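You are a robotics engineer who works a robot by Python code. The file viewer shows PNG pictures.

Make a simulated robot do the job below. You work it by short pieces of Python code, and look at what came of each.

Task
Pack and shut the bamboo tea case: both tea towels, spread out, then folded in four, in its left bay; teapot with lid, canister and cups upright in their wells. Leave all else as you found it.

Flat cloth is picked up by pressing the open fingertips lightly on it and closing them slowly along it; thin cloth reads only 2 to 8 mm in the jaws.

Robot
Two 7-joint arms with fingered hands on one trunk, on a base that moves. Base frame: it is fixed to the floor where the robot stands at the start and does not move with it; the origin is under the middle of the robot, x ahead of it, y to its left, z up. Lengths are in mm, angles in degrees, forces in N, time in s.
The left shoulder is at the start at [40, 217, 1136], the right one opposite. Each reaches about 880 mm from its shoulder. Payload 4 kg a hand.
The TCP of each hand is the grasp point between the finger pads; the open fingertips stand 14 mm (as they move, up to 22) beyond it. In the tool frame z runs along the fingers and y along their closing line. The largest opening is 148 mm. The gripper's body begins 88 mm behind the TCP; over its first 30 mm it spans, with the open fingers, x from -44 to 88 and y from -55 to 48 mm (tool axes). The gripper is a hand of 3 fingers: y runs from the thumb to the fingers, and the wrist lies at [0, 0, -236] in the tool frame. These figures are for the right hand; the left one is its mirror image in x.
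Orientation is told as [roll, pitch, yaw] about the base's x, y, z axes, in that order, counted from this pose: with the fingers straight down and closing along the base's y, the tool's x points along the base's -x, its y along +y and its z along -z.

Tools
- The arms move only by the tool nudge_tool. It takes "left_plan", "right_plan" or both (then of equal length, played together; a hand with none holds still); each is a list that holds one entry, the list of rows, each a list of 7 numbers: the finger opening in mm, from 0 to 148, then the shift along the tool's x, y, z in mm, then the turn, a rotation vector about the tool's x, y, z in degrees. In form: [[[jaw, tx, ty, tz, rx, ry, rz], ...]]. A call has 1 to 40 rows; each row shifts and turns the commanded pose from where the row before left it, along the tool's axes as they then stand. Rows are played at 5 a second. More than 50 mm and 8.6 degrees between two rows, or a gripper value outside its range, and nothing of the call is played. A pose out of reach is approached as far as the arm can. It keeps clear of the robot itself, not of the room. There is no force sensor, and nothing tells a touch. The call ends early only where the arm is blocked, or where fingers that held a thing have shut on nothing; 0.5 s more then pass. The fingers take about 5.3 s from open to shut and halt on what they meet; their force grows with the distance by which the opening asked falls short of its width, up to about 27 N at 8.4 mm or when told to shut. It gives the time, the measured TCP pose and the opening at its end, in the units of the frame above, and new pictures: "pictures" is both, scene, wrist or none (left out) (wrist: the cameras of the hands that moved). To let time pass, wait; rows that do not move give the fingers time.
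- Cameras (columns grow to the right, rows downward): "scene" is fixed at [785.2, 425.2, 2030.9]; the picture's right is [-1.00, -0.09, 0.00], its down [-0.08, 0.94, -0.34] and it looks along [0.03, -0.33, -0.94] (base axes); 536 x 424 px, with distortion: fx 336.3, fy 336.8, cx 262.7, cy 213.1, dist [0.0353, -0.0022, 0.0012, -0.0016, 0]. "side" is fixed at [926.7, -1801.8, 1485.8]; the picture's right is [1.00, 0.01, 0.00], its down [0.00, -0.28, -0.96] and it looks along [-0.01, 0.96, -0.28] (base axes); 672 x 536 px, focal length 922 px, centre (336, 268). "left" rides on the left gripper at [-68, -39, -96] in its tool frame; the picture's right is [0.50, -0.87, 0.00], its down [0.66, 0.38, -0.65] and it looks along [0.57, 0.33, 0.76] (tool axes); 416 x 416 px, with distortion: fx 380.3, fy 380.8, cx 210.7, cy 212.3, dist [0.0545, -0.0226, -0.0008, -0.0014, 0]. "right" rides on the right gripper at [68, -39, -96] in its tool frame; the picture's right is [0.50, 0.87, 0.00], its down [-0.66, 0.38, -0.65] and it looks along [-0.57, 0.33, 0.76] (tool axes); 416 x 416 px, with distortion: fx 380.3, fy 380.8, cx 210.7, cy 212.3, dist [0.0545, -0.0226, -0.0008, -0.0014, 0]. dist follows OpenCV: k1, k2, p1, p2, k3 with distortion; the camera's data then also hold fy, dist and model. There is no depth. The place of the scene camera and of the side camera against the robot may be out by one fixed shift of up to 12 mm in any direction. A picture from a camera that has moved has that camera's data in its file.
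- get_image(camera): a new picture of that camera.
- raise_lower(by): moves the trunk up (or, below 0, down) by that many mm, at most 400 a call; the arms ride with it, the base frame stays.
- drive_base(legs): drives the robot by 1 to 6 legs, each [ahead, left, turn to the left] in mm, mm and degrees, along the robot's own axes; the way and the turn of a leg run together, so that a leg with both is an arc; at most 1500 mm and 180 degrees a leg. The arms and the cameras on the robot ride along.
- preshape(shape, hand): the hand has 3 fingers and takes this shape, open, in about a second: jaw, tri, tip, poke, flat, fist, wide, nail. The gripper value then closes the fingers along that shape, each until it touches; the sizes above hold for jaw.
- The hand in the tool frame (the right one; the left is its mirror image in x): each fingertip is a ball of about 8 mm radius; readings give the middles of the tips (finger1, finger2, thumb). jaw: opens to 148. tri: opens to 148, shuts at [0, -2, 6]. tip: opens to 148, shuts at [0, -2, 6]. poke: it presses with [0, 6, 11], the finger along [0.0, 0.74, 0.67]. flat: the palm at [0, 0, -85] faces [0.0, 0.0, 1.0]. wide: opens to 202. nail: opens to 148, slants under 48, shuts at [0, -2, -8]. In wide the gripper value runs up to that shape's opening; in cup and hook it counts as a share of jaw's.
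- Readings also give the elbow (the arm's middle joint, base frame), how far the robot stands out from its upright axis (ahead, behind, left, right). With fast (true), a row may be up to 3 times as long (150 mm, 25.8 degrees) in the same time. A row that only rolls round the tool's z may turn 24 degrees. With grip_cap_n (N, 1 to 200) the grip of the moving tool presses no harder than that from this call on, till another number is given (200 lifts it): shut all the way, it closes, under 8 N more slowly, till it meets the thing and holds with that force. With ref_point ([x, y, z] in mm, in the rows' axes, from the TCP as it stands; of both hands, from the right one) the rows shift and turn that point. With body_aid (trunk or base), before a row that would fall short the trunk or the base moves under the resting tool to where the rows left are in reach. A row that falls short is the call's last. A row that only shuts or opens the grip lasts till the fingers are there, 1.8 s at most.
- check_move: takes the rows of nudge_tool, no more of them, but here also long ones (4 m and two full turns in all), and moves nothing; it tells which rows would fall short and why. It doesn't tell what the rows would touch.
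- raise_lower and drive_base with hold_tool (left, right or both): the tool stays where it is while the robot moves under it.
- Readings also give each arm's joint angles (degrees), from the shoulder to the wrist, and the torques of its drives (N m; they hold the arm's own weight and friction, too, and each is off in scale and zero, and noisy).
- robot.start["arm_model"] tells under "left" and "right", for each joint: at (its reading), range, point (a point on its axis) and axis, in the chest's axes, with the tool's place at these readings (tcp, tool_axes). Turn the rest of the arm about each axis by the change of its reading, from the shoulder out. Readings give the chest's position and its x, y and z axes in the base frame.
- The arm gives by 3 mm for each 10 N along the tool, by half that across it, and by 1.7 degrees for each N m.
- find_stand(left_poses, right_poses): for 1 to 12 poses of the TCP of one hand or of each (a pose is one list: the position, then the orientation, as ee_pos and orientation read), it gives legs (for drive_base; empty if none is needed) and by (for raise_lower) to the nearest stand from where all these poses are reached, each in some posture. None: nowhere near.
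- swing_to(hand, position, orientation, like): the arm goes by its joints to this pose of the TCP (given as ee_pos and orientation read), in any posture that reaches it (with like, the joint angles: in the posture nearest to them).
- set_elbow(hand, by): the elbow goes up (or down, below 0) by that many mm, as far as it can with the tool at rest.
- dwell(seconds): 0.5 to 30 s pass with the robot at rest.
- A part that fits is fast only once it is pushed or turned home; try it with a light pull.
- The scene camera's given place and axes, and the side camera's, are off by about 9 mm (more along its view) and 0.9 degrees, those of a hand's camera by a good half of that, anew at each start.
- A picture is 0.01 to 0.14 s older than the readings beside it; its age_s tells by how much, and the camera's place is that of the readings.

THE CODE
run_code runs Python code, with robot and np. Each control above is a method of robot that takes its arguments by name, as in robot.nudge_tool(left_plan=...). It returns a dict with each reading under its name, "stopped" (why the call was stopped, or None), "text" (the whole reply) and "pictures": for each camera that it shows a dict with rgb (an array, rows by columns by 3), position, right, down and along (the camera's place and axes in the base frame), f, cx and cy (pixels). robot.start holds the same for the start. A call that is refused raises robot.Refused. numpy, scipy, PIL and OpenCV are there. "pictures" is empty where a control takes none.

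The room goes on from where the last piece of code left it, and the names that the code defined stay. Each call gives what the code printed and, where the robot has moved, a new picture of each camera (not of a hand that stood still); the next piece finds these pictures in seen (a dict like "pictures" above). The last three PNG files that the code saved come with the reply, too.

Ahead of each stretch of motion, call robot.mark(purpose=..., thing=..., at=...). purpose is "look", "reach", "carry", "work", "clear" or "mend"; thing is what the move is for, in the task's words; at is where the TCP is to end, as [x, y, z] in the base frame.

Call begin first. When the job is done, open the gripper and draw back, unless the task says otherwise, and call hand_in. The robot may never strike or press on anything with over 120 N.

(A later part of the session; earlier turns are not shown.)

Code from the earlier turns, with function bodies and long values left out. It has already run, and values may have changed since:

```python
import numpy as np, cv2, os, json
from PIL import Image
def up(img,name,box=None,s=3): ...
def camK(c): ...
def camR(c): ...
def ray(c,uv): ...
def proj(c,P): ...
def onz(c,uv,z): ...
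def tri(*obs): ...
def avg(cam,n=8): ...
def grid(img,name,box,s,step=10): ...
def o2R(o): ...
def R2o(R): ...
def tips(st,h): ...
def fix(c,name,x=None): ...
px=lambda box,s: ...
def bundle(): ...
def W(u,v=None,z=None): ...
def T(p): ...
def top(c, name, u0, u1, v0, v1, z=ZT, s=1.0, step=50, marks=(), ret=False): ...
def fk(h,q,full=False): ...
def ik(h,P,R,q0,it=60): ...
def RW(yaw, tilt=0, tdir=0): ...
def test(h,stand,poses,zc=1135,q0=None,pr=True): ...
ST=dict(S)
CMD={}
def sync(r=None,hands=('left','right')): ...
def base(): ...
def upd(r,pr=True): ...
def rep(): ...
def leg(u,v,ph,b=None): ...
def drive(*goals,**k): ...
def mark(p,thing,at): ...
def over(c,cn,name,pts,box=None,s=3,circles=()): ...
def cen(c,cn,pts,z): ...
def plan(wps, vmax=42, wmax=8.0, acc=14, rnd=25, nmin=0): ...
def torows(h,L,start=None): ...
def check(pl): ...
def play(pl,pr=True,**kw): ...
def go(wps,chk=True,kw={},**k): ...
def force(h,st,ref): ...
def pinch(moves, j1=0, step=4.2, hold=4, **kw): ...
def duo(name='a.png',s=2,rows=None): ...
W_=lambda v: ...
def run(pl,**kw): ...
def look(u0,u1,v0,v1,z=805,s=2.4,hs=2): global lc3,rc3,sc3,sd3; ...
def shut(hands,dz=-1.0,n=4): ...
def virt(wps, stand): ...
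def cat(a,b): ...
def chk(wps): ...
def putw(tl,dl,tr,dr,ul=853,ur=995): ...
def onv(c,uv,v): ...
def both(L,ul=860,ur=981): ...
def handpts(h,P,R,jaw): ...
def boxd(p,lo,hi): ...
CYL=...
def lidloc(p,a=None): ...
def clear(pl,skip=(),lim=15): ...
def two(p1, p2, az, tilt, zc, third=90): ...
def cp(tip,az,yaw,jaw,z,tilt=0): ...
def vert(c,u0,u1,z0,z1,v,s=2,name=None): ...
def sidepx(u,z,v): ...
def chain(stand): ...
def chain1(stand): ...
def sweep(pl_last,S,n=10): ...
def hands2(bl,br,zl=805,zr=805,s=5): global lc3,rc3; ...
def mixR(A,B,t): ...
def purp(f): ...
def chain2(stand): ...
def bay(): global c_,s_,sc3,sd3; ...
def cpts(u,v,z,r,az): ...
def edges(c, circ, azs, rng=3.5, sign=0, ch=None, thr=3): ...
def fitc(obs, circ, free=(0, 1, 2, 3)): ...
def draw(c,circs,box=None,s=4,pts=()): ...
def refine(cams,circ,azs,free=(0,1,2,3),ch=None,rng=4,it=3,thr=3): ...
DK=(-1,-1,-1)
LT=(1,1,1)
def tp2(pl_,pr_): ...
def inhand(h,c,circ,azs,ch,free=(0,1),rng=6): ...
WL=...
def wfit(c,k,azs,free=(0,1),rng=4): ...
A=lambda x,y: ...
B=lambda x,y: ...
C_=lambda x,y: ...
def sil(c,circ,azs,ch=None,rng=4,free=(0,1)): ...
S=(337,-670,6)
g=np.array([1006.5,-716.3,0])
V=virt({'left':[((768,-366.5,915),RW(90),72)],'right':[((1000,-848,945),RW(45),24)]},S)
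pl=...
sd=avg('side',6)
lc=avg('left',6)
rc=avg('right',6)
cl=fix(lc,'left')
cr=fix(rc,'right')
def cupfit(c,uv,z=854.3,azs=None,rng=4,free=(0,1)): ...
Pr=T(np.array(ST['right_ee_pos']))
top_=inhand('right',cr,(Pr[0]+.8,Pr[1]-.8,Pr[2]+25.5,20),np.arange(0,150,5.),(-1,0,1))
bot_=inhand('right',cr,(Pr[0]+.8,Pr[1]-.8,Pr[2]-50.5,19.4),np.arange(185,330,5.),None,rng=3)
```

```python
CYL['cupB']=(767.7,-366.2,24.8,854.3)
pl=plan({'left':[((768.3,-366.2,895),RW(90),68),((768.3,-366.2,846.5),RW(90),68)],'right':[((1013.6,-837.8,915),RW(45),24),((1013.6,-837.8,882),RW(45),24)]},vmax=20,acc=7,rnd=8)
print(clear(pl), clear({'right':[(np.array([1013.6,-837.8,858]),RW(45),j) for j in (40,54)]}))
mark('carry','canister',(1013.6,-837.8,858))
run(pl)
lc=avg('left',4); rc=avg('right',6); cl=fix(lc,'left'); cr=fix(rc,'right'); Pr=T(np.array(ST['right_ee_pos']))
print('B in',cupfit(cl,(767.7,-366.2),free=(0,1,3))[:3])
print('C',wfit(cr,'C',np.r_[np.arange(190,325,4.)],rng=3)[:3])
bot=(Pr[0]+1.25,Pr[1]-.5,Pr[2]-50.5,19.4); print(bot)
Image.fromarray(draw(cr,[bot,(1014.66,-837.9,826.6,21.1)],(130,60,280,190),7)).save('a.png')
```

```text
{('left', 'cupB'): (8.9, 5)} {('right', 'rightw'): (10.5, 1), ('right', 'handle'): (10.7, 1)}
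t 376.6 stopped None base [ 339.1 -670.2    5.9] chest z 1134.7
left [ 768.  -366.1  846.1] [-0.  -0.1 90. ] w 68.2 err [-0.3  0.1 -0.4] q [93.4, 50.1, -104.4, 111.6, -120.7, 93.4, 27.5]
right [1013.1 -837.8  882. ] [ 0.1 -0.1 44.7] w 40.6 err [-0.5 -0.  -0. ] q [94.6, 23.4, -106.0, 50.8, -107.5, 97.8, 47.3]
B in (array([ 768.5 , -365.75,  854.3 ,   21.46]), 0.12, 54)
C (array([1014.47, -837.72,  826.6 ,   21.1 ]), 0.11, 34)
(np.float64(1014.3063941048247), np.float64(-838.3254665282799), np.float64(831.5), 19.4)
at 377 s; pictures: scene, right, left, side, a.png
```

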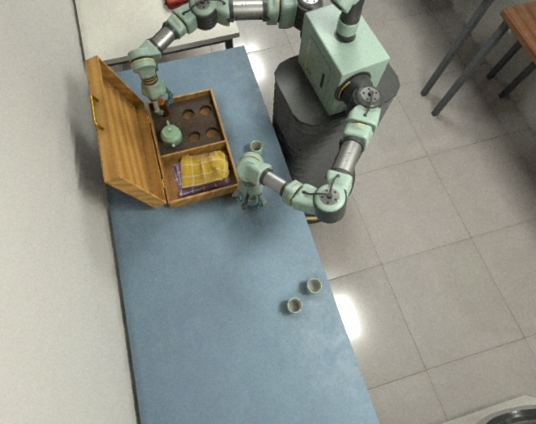

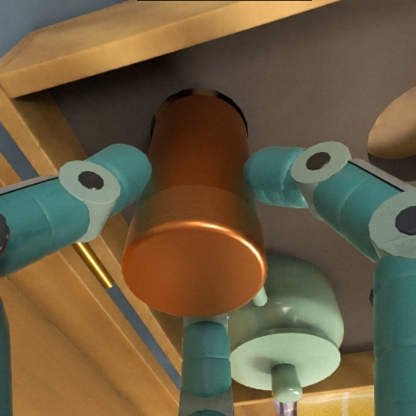

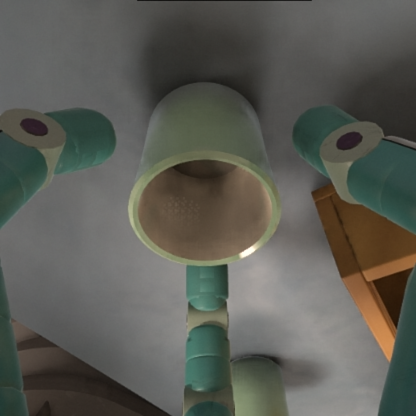

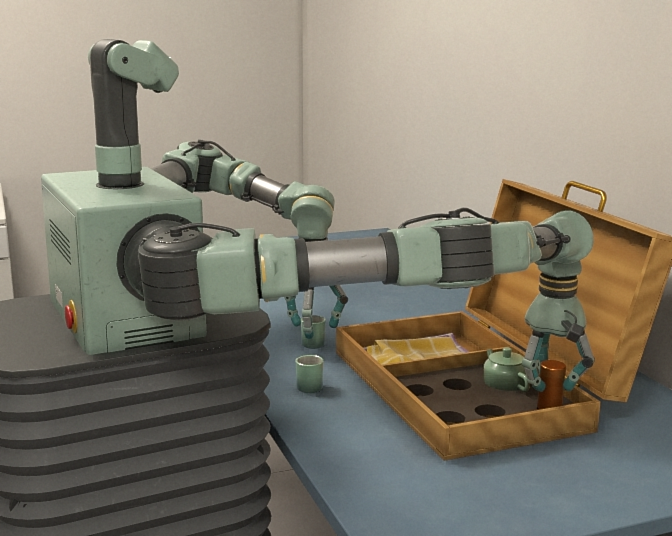

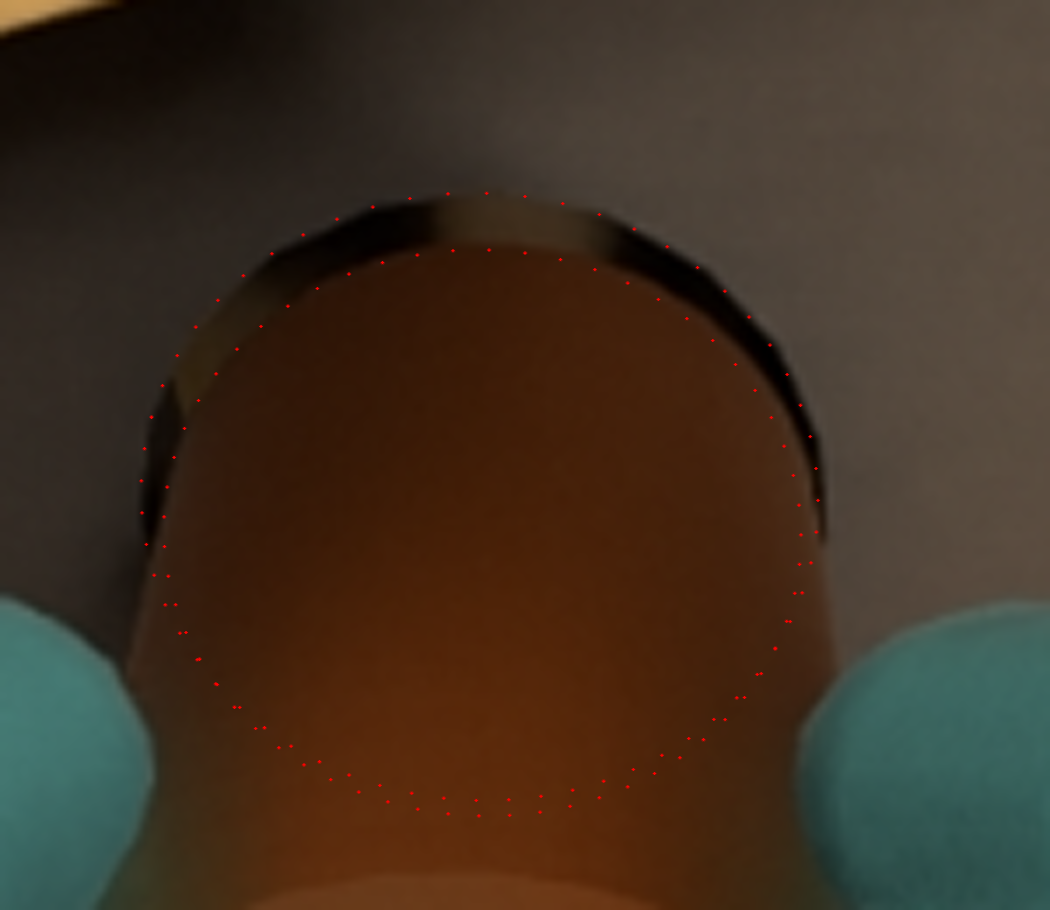

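```python
ref=dict(ST)
g=np.array([1014.4,-837.3,0]); gl=np.array([768.4,-366.1,846.5])
zs=(880.5,878,875,871,866,862,859,857,856.3); js=(62,56,50,44,38,36,36,36,36)
pl={'right':[(g+[0,0,z],RW(45),24) for z in zs],'left':[(gl,RW(90),j) for j in js]}
run(pl,grip_cap_n=8); print(force('right',ST,ref))
lc=avg('left',4); rc=avg('right',6); cl=fix(lc,'left'); cr=fix(rc,'right'); Pr=T(np.array(ST['right_ee_pos']))
print('B in',cupfit(cl,(768.3,-366),free=(0,1,3))[:3])
up(np.hstack([lc['rgb'],rc['rgb']]),'a.png',None,1.8)
```

```text
t 378.7 stopped None base [ 339.1 -670.1    5.9] chest z 1134.7
left [ 767.7 -365.8  846.1] [-0.1 -0.1 90. ] w 46.2 err [-0.7  0.3 -0.4] q [93.4, 50.1, -104.5, 111.6, -120.7, 93.4, 27.4]
right [1013.7 -836.7  859.5] [ 0.  -0.2 44.7] w 40.6 err [-0.7  0.6  3.2] q [92.2, 22.9, -105.6, 49.8, -107.6, 95.5, 48.1]
[-2.6  0.1  6.7]
B in (array([ 768.93, -365.85,  854.3 ,   21.59]), 0.35, 53)
at 379 s; pictures: scene, right, left, side, a.png
```

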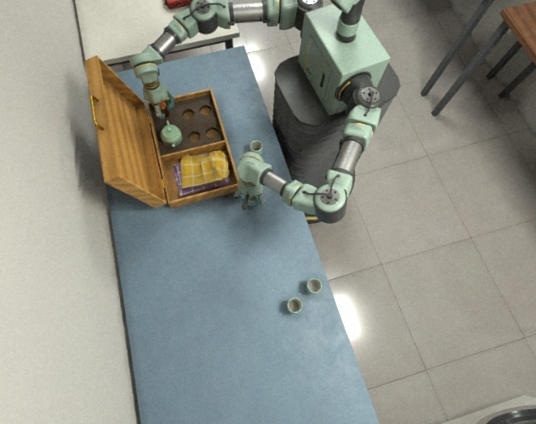

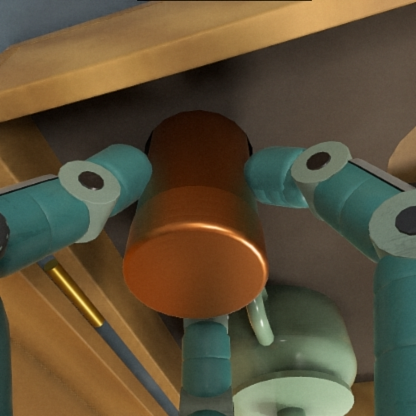

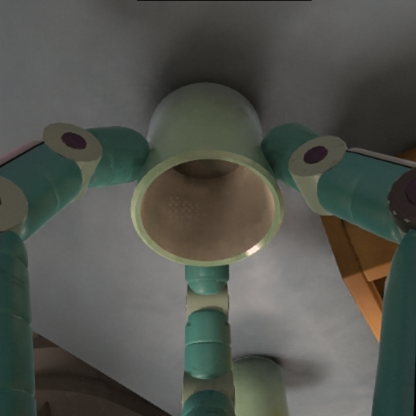

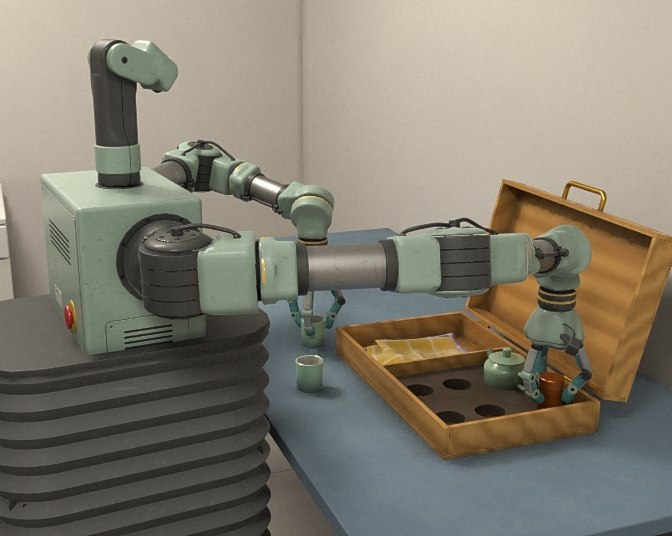

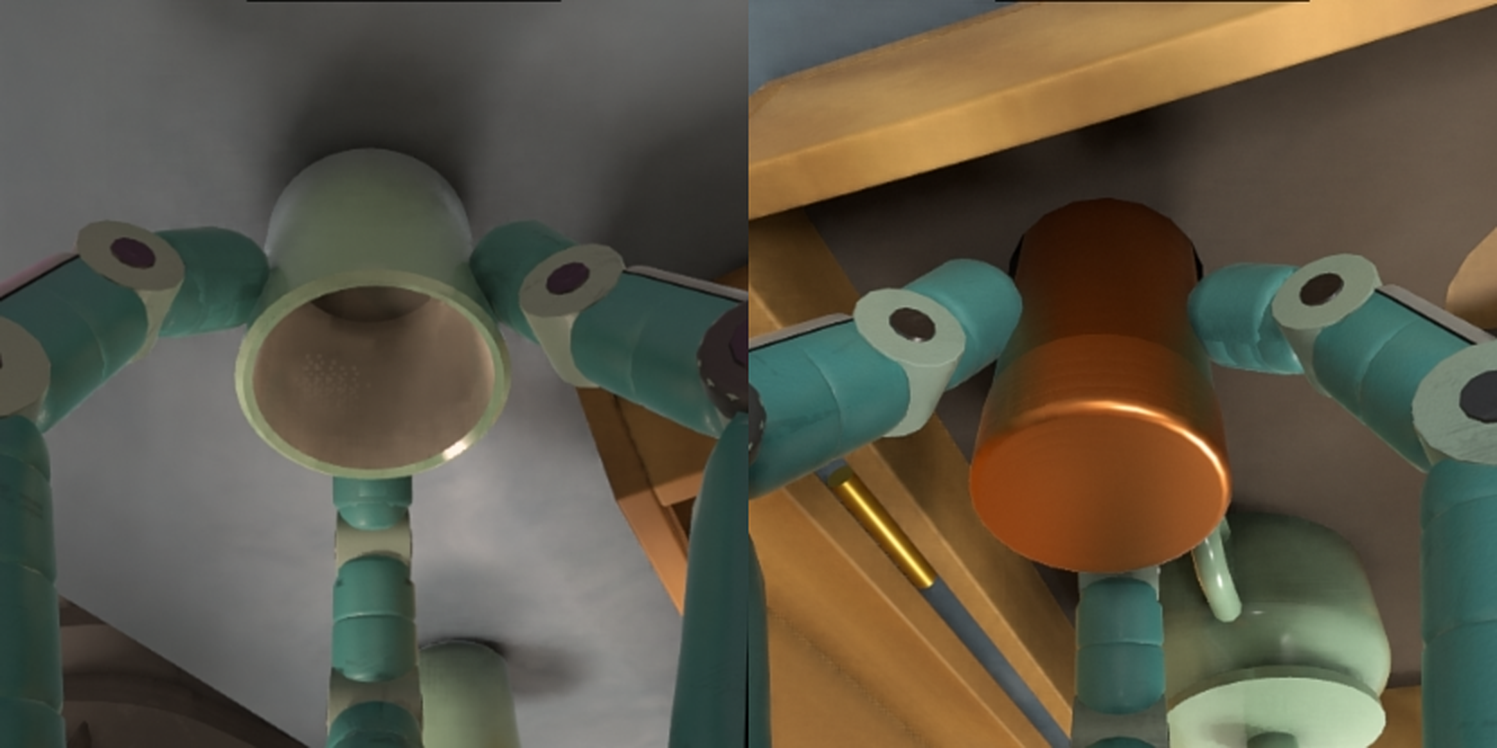

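```python
CYL['can']=(1014.4,-838,20,885); CYL.pop('cupB',None)
mark('clear','canister',(1014,-837,925))
g=np.array([1014.3,-837.4,858.5])
run({'right':[(g,RW(45),j) for j in (47,54,56)]})
gl=CMD['left'][0]
pl=plan({'right':[(g+[0,0,70],RW(45),58),((850,-720,930),RW(70),68),((690,-563.5,905),RW(90),68)],
         'left':[(gl+[0,0,25],RW(90),36),(gl+[8,5,70],RW(90),36),(gl+[25,5,85],RW(90),36)]},vmax=42,acc=11,rnd=14)
print(clear(pl))
mark('reach','cup',(689.5,-563.5,846.5))
run(pl)
lc=avg('left',6); rc=avg('right',6); cl=fix(lc,'left'); cr=fix(rc,'right'); Pl=T(np.array(ST['left_ee_pos']))
a=refine([cr],(689.5,-563.5,854.3,21.55),[np.arange(0,360,6.)],free=(0,1),ch=LT,rng=6); print('A',a[:3])
b=refine([cl],(Pl[0]+1,Pl[1],Pl[2]+8.2,21.55),[np.arange(0,360,6.)],free=(0,1,2),ch=LT,rng=4); print('B',b[:3],b[0][:3]-Pl)
Image.fromarray(np.hstack([draw(cl,[b[0],(*b[0][:2],Pl[2]-45.6,23.2)],None,2),draw(cr,[a[0],(*a[0][:2],800.5,23.2)],None,2)])).save('a.png')
```

```text
t 380.0 stopped None base [ 339.1 -670.2    5.9] chest z 1134.6
left [ 768.  -366.   846.2] [-0.  -0.1 90. ] w 46.2 err [-0.4  0.1 -0.3] q [93.4, 50.1, -104.4, 111.6, -120.7, 93.4, 27.5]
right [1013.3 -836.6  859.1] [ 0.1  0.  44.7] w 54.2 err [-1.   0.8  0.6] q [92.2, 23.0, -105.7, 50.0, -107.6, 95.6, 48.2]
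{('right', 'rightw'): (14.3, 0), ('right', 'handle'): (13.5, 0), ('right', 'can'): (7.7, 0)}
t 384.1 stopped None base [ 339.1 -670.2    5.9] chest z 1134.7
left [ 793.  -359.8  930.6] [ 0.  -0.1 89.9] w 46.5 err [-0.4  1.3 -0.9] q [103.2, 48.3, -102.6, 105.8, -114.6, 102.6, 18.1]
right [ 688.7 -562.6  905.4] [-0.1  0.1 90. ] w 66.1 err [-1.3  0.9  0.4] q [98.3, 2.9, -97.1, 110.4, -114.4, 97.2, 83.1]
A (array([ 689.73, -565.94,  854.3 ,   21.55]), 0.29, 53)
B (array([ 793.98, -359.6 ,  939.04,   21.55]), 0.2, 47) [1.01290802 0.17026146 8.44      ]
at 384 s; pictures: scene, right, left, side, a.png
```

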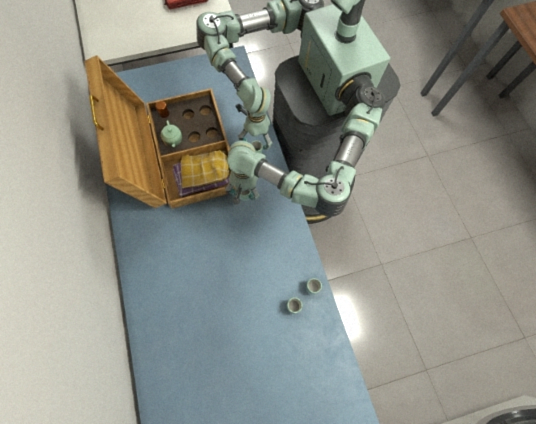

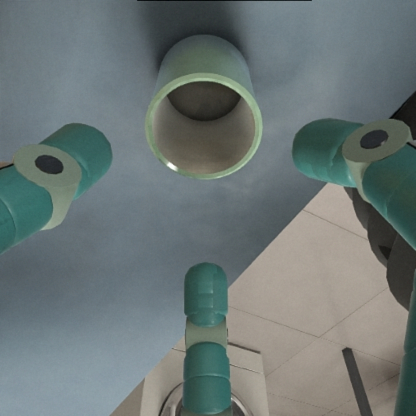

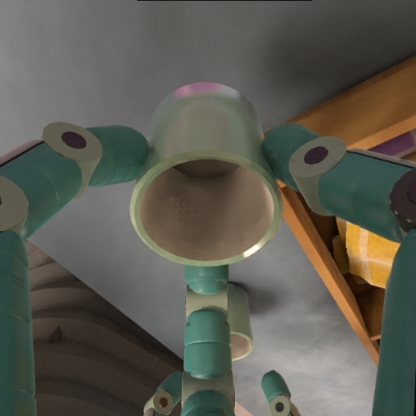

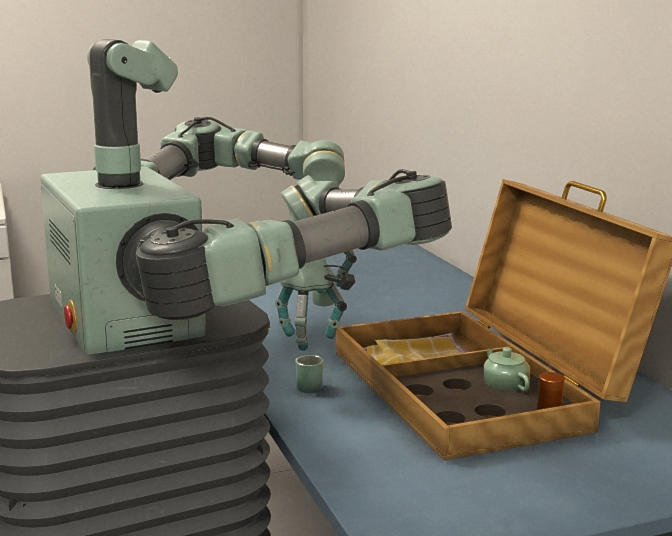

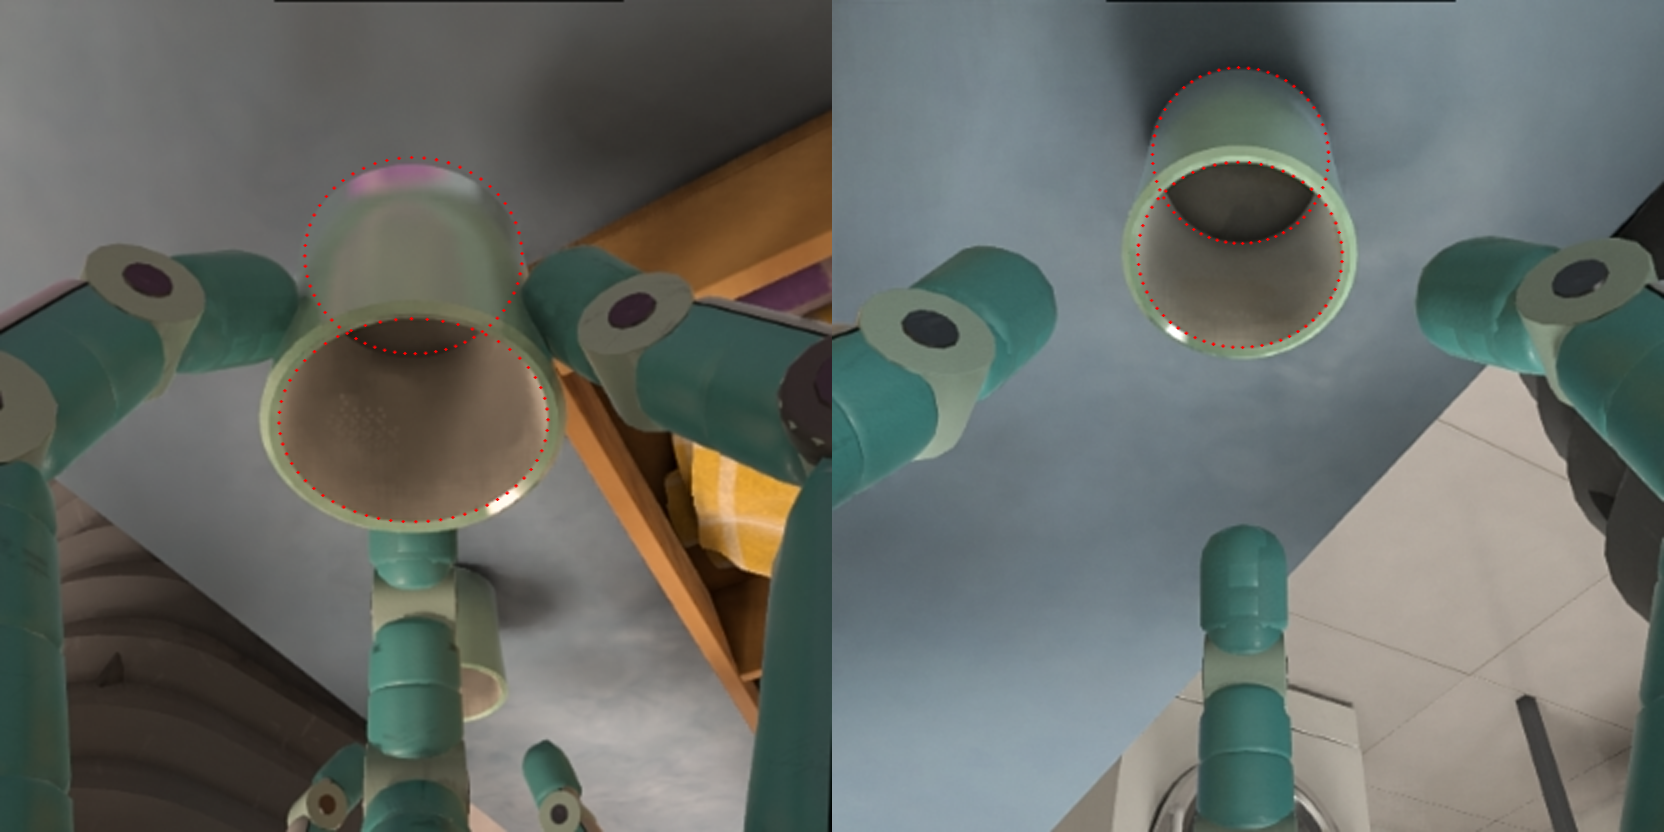

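```python
g=np.array([690.3,-566.4,0])
pl=plan({'right':[(g+[0,0,890],RW(90),68),(g+[0,0,846.5],RW(90),66)]},vmax=22,acc=8,rnd=6)
run(pl)
rc=avg('right',3); cr=fix(rc,'right'); Pr=T(np.array(ST['right_ee_pos']))
a=refine([cr],(689.7,-565.7,854.3,21.55),[np.arange(0,360,6.)],free=(0,1),ch=LT,rng=6); print('A',a[:3],a[0][:3]-Pr)
assert a[2]>35 and np.hypot(*(a[0][:2]-Pr[:2]))<2.5
run({'right':[(g+[0,0,846.5],RW(90),j) for j in (58,50,42,36,36)]},grip_cap_n=8)
CYL.pop('cupA',None)
mark('carry','cup',(844.6,-810.5,854))
gl=CMD['left'][0]
pl=plan({'right':[(g+[0,0,900],RW(90),36),((740,-650,925),RW(90),36),((838,-800,925),RW(90),36),((845,-810.5,905),RW(90),36)],
         'left':[(gl,RW(90),36),(gl+[5,-20,0],RW(90),36),((825,-520,930),RW(90),36),((830,-545,930),RW(90),36)]},vmax=42,acc=10,rnd=14)
print(clear(pl))
run(pl)
rc=avg('right',6); cr=fix(rc,'right'); Pr=T(np.array(ST['right_ee_pos']))
a=refine([cr],(Pr[0]+1,Pr[1],Pr[2]+8.2,21.55),[np.arange(0,360,6.)],free=(0,1,2),ch=LT,rng=5); print('A',a[:3],a[0][:3]-Pr)
Image.fromarray(draw(cr,[a[0],(*a[0][:2],a[0][2]-53.8,22.4),WL['4'],WL['2'],WL['3']],(60,10,360,290),3.5)).save('a.png')
```

```text
t 385.7 stopped None base [ 339.1 -670.2    5.9] chest z 1134.7
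left [ 793.  -359.8  930.7] [-0.  -0.1 90. ] w 46.5 err [-0.4  1.3 -0.8] q [103.2, 48.3, -102.6, 105.8, -114.6, 102.6, 18.1]
right [ 690.3 -565.8  846.7] [-0.2  0.1 90.1] w 66.1 err [0.  0.6 0.2] q [92.4, 2.8, -102.2, 110.0, -120.2, 93.3, 85.4]
A (array([ 689.99, -566.19,  854.3 ,   21.55]), 0.09, 54) [-0.33566815 -0.42202468  7.6       ]
t 387.4 stopped None base [ 339.1 -670.2    5.9] chest z 1134.7
left [ 793.  -359.8  930.7] [-0.  -0.1 90. ] w 46.5 err [-0.4  1.3 -0.8] q [103.2, 48.3, -102.6, 105.8, -114.6, 102.6, 18.1]
right [ 690.4 -565.9  846.8] [-0.1  0.1 90. ] w 48.6 err [0.1 0.5 0.3] q [92.4, 2.8, -102.2, 110.0, -120.2, 93.3, 85.4]
{}
t 391.0 stopped None base [ 339.1 -670.2    5.9] chest z 1134.7
left [ 829.5 -543.9  930.1] [-0.2  0.3 90. ] w 46.5 err [-0.5  1.1  0.1] q [99.0, 22.7, -97.1, 96.5, -114.5, 102.7, 34.9]
right [ 844.4 -809.7  905.7] [-0.1  0.  89.9] w 48.3 err [-0.6  0.8  0.7] q [102.8, 39.4, -106.9, 105.5, -111.4, 94.5, 41.6]
A (array([ 844.21, -810.39,  913.32,   21.55]), 0.19, 50) [-0.18451055 -0.6547281   7.62      ]
at 391 s; pictures: scene, right, left, side, a.png
```

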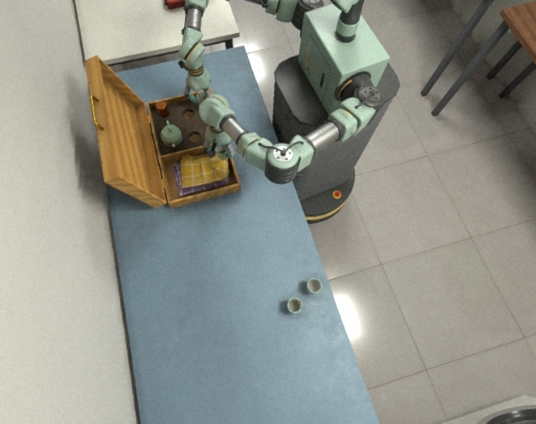

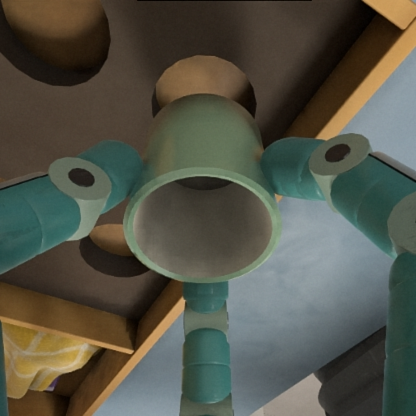

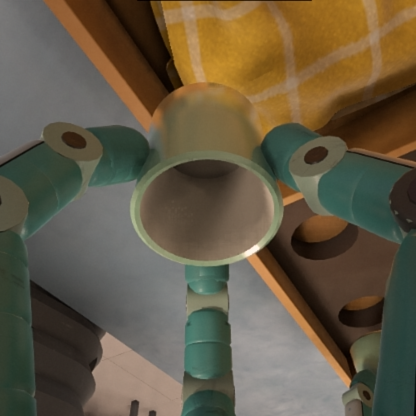

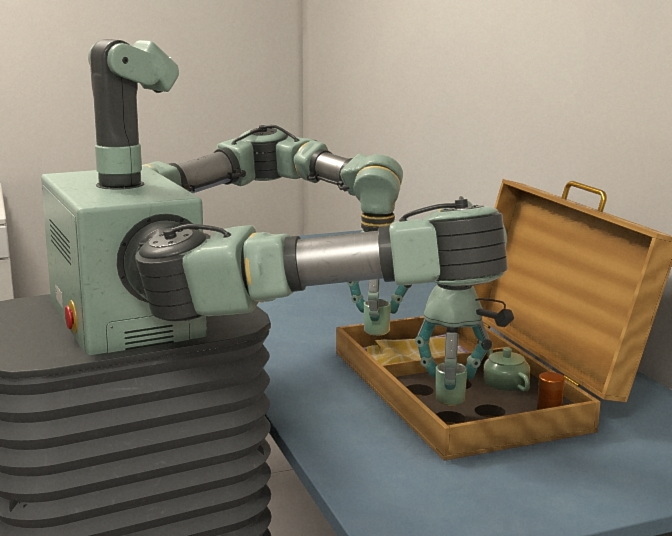

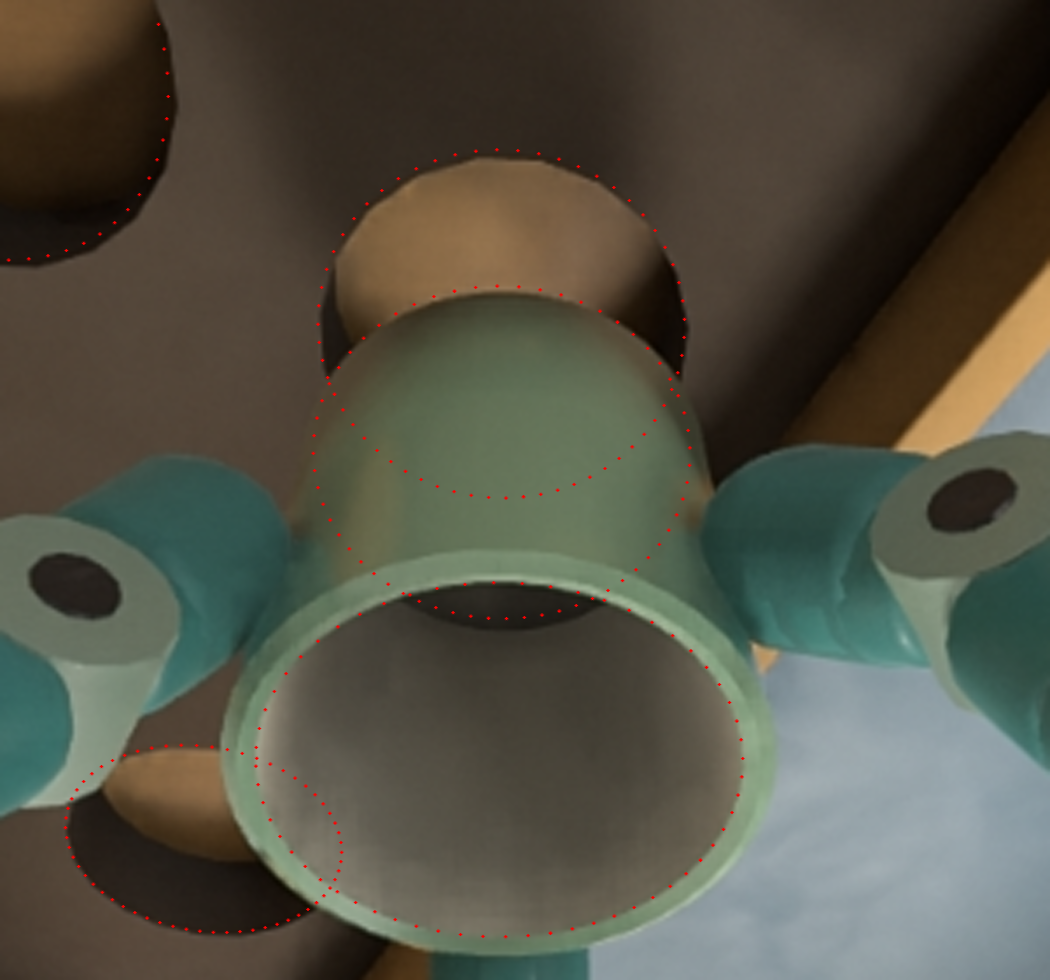

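```python
print(wfit(cr,'4',np.arange(205,395,5.))[:3])
g=np.array([845.2,-810.5,0]); ref=dict(ST)
run({'right':[(g+[0,0,z],RW(90),36) for z in (899,890,882,876,872,868)]}); print(force('right',ST,ref))
rc=avg('right',4); cr=fix(rc,'right'); Pr=T(np.array(ST['right_ee_pos']))
a=refine([cr],(Pr[0],Pr[1]-.6,Pr[2]+7.6,21.55),[np.arange(0,360,6.)],free=(0,1,2),ch=LT,rng=5); print('A',a[:3],a[0][:3]-Pr)
if a[2]>35 and abs(a[0][2]-Pr[2]-7.6)<1 and Pr[2]<869.8:
    run({'right':[(g+[0,0,z],RW(90),36) for z in (864,860,856.5,854,852.8)]}); print(force('right',ST,ref))
    rc=avg('right',4); cr=fix(rc,'right'); Pr=T(np.array(ST['right_ee_pos']))
    a=refine([cr],(Pr[0],Pr[1]-.6,Pr[2]+7.6,21.55),[np.arange(0,360,6.)],free=(0,1,2),ch=LT,rng=5); print('A',a[:3],a[0][:3]-Pr)
up(rc['rgb'],'a.png',(60,10,360,290),3)
print(clear({'right':[(g+[0,0,854],RW(90),j) for j in (49,64)]}))
```

```text
(array([ 843.81, -810.02,  826.6 ,   25.1 ]), 0.12, 38)
t 392.6 stopped None base [ 339.1 -670.2    5.9] chest z 1134.6
left [ 829.6 -543.8  930.1] [-0.2  0.3 90. ] w 46.5 err [-0.4  1.2  0.1] q [99.0, 22.7, -97.1, 96.5, -114.5, 102.7, 34.9]
right [ 844.6 -809.9  868.4] [ 0.  0. 90.] w 48.3 err [-0.6  0.6  0.4] q [98.5, 39.2, -107.7, 105.1, -114.0, 91.1, 43.6]
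[ 0.6  0.8 -0.4]
A (array([ 844.33, -810.61,  876.25,   21.55]), 0.12, 50) [-0.30574117 -0.67025857  7.85      ]
t 393.6 stopped None base [ 339.1 -670.2    5.9] chest z 1134.7
left [ 829.5 -543.9  930.1] [-0.2  0.3 90. ] w 46.5 err [-0.5  1.1  0.1] q [99.0, 22.7, -97.1, 96.5, -114.5, 102.7, 34.9]
right [ 845.1 -809.7  854.7] [-0.1  0.  90.1] w 48.3 err [-0.1  0.8  1.9] q [96.9, 39.0, -108.0, 104.8, -115.1, 89.8, 44.3]
[1.  0.4 2.3]
A (array([ 844.52, -810.13,  862.59,   21.55]), 0.09, 50) [-0.54306077 -0.44986975  7.89      ]
{('right', 'front'): (9.2, 1), ('right', 'foam'): (13.4, 1)}
at 394 s; pictures: scene, right, side, a.png
```

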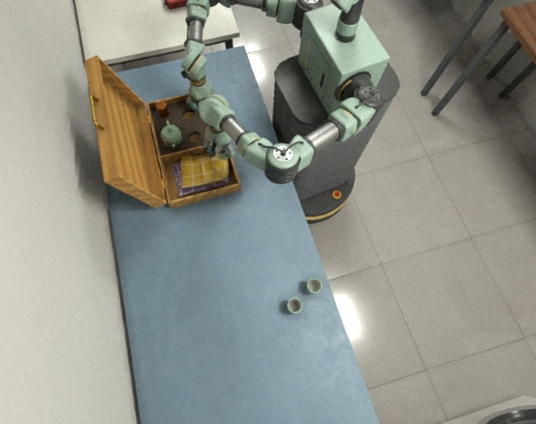

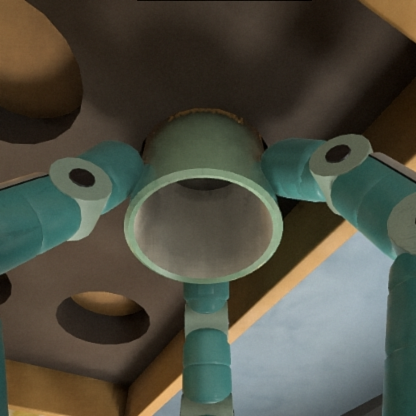

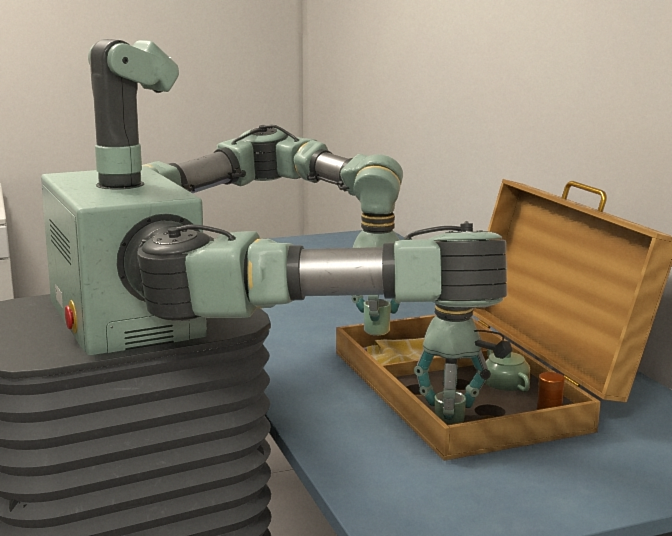

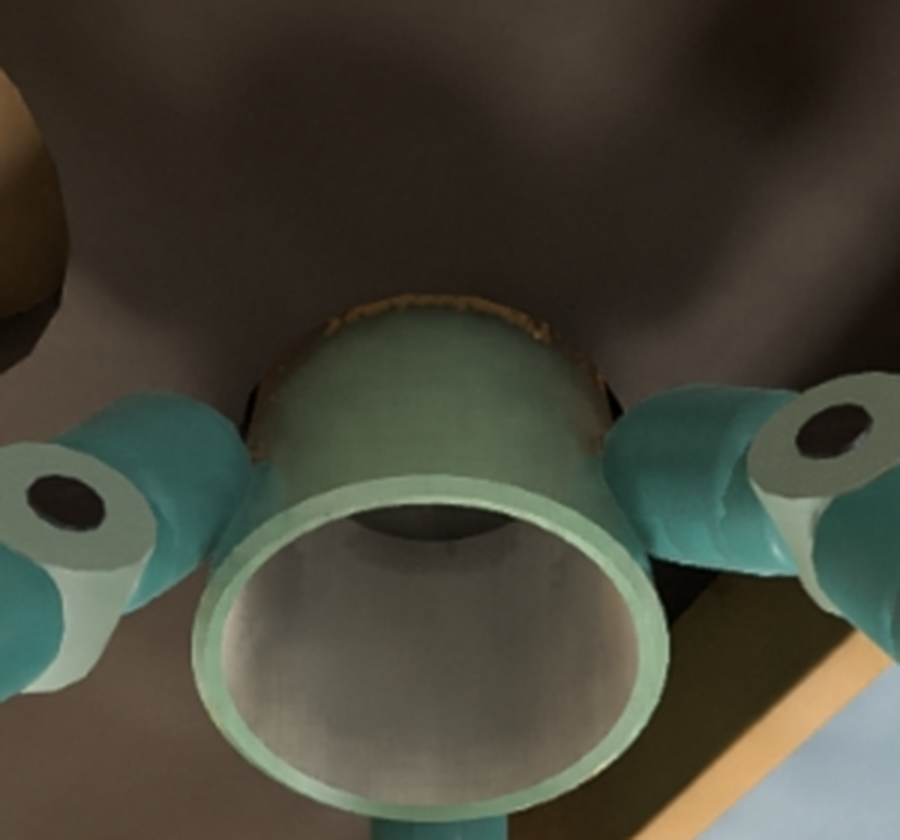

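```python
CYL['c4']=(844.5,-810.2,25,862.5)
S2=(318,-330,38)
print(chk(virt({'right':[((652.2,21,915),RW(145),68),((652.2,21,846),RW(145),68),((652.2,21,925),RW(145),68),((800,-200,930),RW(140),68)],
 'left':[((690,250,925),RW(160),36),((690,250,925),RW(160),36),((690,250,925),RW(160),36),((738,64,900),RW(160),36)]},S2))[:300])
print(chk(virt({'right':[((800,-200,930),RW(140),68)]*2,'left':[((738,64,915),RW(160),36),((738,64,846),RW(160),36)]},S2))[:300])
V=virt({'right':[((652.2,21,915),RW(145),68)],'left':[((690,250,925),RW(160),68)]},S2); print(V['right'][0][0],V['left'][0][0])
print(clear({'right':[(np.array([652.2,21,846.5]),RW(145),68)]},lim=30))
```

```text
every row is in reach
every row is in reach
[ 808.66720068 -550.00904674  915.        ] [ 962.22686559 -375.97092071  925.        ]
{('right', 'cupC'): (9.0, 0), ('right', 'cupD'): (24.0, 0)}
at 394 s; pictures: scene, side
```

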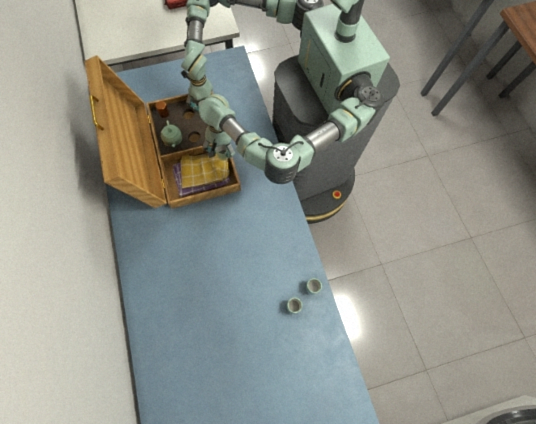

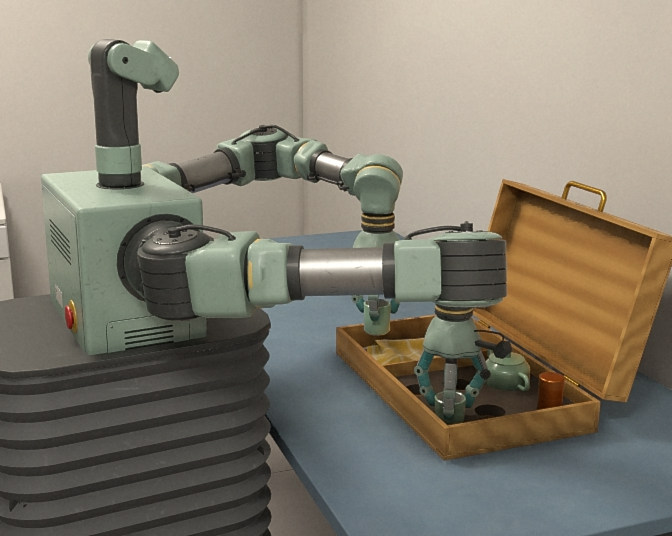

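```python
mark('clear','cup',(845,-810,925))
g=np.array([845.2,-810.5,854.])
run({'right':[(g,RW(90),j) for j in (56,63,63)]})
gl=CMD['left'][0]
pl=plan({'right':[(g+[0,0,55],RW(90),64),((835,-900,930),RW(97),68),((830,-920,930),RW(100),68)],
         'left':[(gl+[2,-10,0],RW(90),36),((843,-670,925),RW(90),36),((844.8,-697,905),RW(90),36)]},vmax=36,acc=10,rnd=12)
print(clear(pl))
mark('carry','cup',(844.8,-696,854))
run(pl)
lc=avg('left',6); cl=fix(lc,'left'); Pl=T(np.array(ST['left_ee_pos']))
b=refine([cl],(Pl[0]+1,Pl[1],Pl[2]+8.4,21.55),[np.arange(0,360,6.)],free=(0,1,2),ch=LT,rng=4); print('B',b[:3],b[0][:3]-Pl)
print(wfit(cl,'2',np.arange(-35,155,5.))[:3])
Image.fromarray(draw(cl,[b[0],(*b[0][:2],b[0][2]-53.8,22.2),WL['2'],WL['1']],(60,10,360,290),3.5)).save('a.png')
```

```text
t 394.9 stopped None base [ 339.1 -670.2    5.9] chest z 1134.6
left [ 829.5 -543.9  930.1] [-0.2  0.3 90. ] w 46.5 err [-0.5  1.1  0.1] q [99.0, 22.7, -97.1, 96.5, -114.5, 102.7, 34.9]
right [ 844.6 -809.5  853.9] [ 0.  0. 90.] w 63.7 err [-0.6  1.  -0.1] q [96.8, 39.0, -108.0, 104.8, -115.1, 89.8, 44.4]
{('right', 'front'): (11.7, 0), ('right', 'c4'): (6.0, 0)}
t 397.2 stopped None base [ 339.1 -670.1    5.9] chest z 1134.7
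left [ 844.6 -697.2  904.6] [ 0.   0.  89.9] w 46.5 err [-0.2 -0.2 -0.4] q [95.5, -0.6, -96.9, 77.1, -114.8, 101.7, 39.4]
right [ 829.2 -919.7  930.3] [  0.1  -0.2 100. ] w 66.5 err [-0.8  0.3  0.3] q [109.7, 54.9, -111.0, 109.5, -111.1, 98.3, 17.9]
B (array([ 845.94, -696.81,  913.02,   21.55]), 0.15, 52) [1.35722372 0.4125857  8.42      ]
(array([ 844.55, -696.34,  826.6 ,   25.1 ]), 0.19, 38)
at 397 s; pictures: scene, right, left, side, a.png
```

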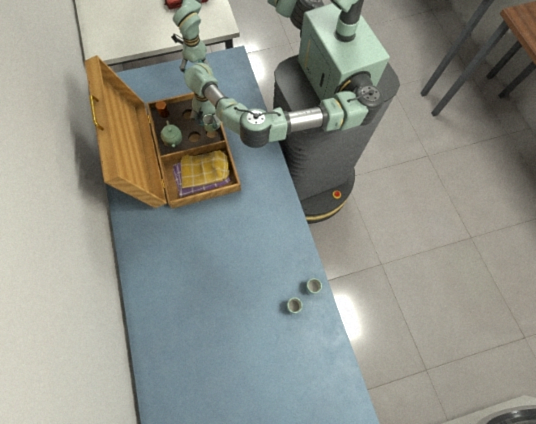

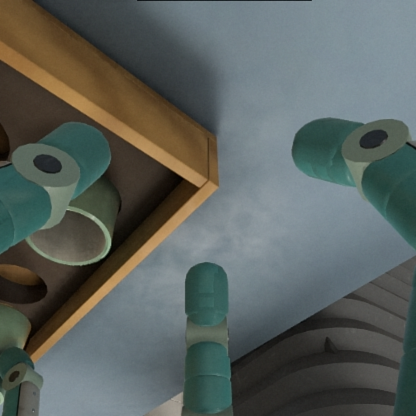

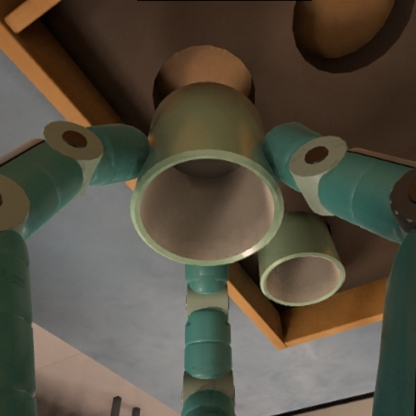

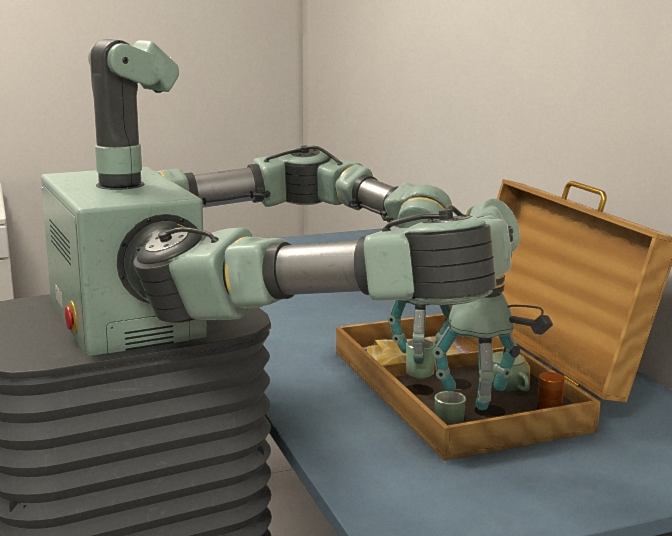

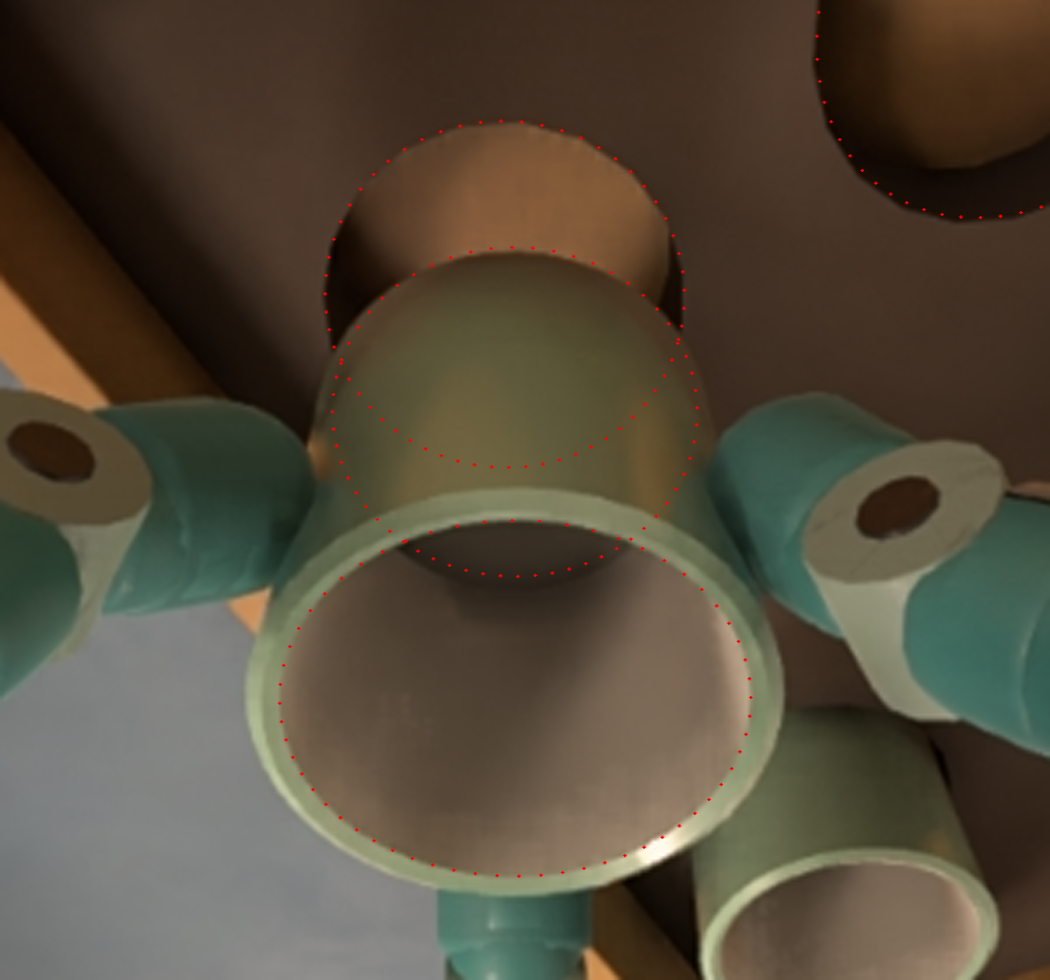

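```python
def seat(h,g,yaw,jaw,z0,dz=8.0,zend=852.5):
    g=np.array([g[0],g[1],0.]); ref=dict(ST); R=RW(yaw); z=CMD[h][0][2]
    zs=list(np.linspace(z,876,max(int((z-876)/8),1)+1)[1:])+[872,868]
    run({h:[(g+[0,0,z],R,jaw) for z in zs]}); print(force(h,ST,ref))
    def m():
        c=fix(avg(h,4),h); P=T(np.array(ST[h+'_ee_pos']))
        a=refine([c],(P[0]+z0[0],P[1]+z0[1],P[2]+dz,21.55),[np.arange(0,360,6.)],free=(0,1,2),ch=LT,rng=5); print(a[:3],a[0][:3]-P); return c,P,a
    c,P,a=m()
    if a[2]>35 and abs(a[0][2]-P[2]-dz)<1 and P[2]<869.6:
        run({h:[(g+[0,0,z],R,jaw) for z in (864,860,856.5,854,zend)]}); print(force(h,ST,ref)); c,P,a=m()
    else: print('NOT SEATED')
    up(c['rgb'],'a.png',(60,10,360,290),3)
seat('left',(843.8,-695.8),90,36,(1.3,.4),8.4,852.0)
```

```text
t 398.6 stopped None base [ 339.1 -670.2    5.9] chest z 1134.6
left [ 843.5 -695.5  868.2] [ 0.  0. 90.] w 46.5 err [-0.3  0.3  0.2] q [91.8, -0.4, -98.3, 77.4, -116.8, 98.6, 41.3]
right [ 829.3 -919.7  930.3] [  0.1  -0.2 100. ] w 66.5 err [-0.7  0.3  0.3] q [109.7, 54.9, -111.0, 109.5, -111.1, 98.3, 18.0]
[ 0.3  1.3 -0. ]
(array([ 845.02, -695.08,  876.48,   21.55]), 0.11, 52) [1.47566841 0.43330731 8.28      ]
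t 399.7 stopped None base [ 339.1 -670.2    5.9] chest z 1134.7
left [ 843.8 -695.9  853.5] [ 0.   0.1 90. ] w 46.9 err [ 0.  -0.1  1.5] q [90.3, -0.6, -98.9, 77.0, -117.5, 97.3, 41.7]
right [ 829.2 -919.7  930.4] [  0.1  -0.2 100. ] w 66.5 err [-0.8  0.3  0.4] q [109.7, 54.9, -111.0, 109.5, -111.1, 98.3, 18.0]
[0.1 0.2 2.7]
(array([ 845.1 , -696.35,  861.73,   21.55]), 0.19, 53) [ 1.29605724 -0.40937309  8.23      ]
at 400 s; pictures: scene, left, side, a.png
```

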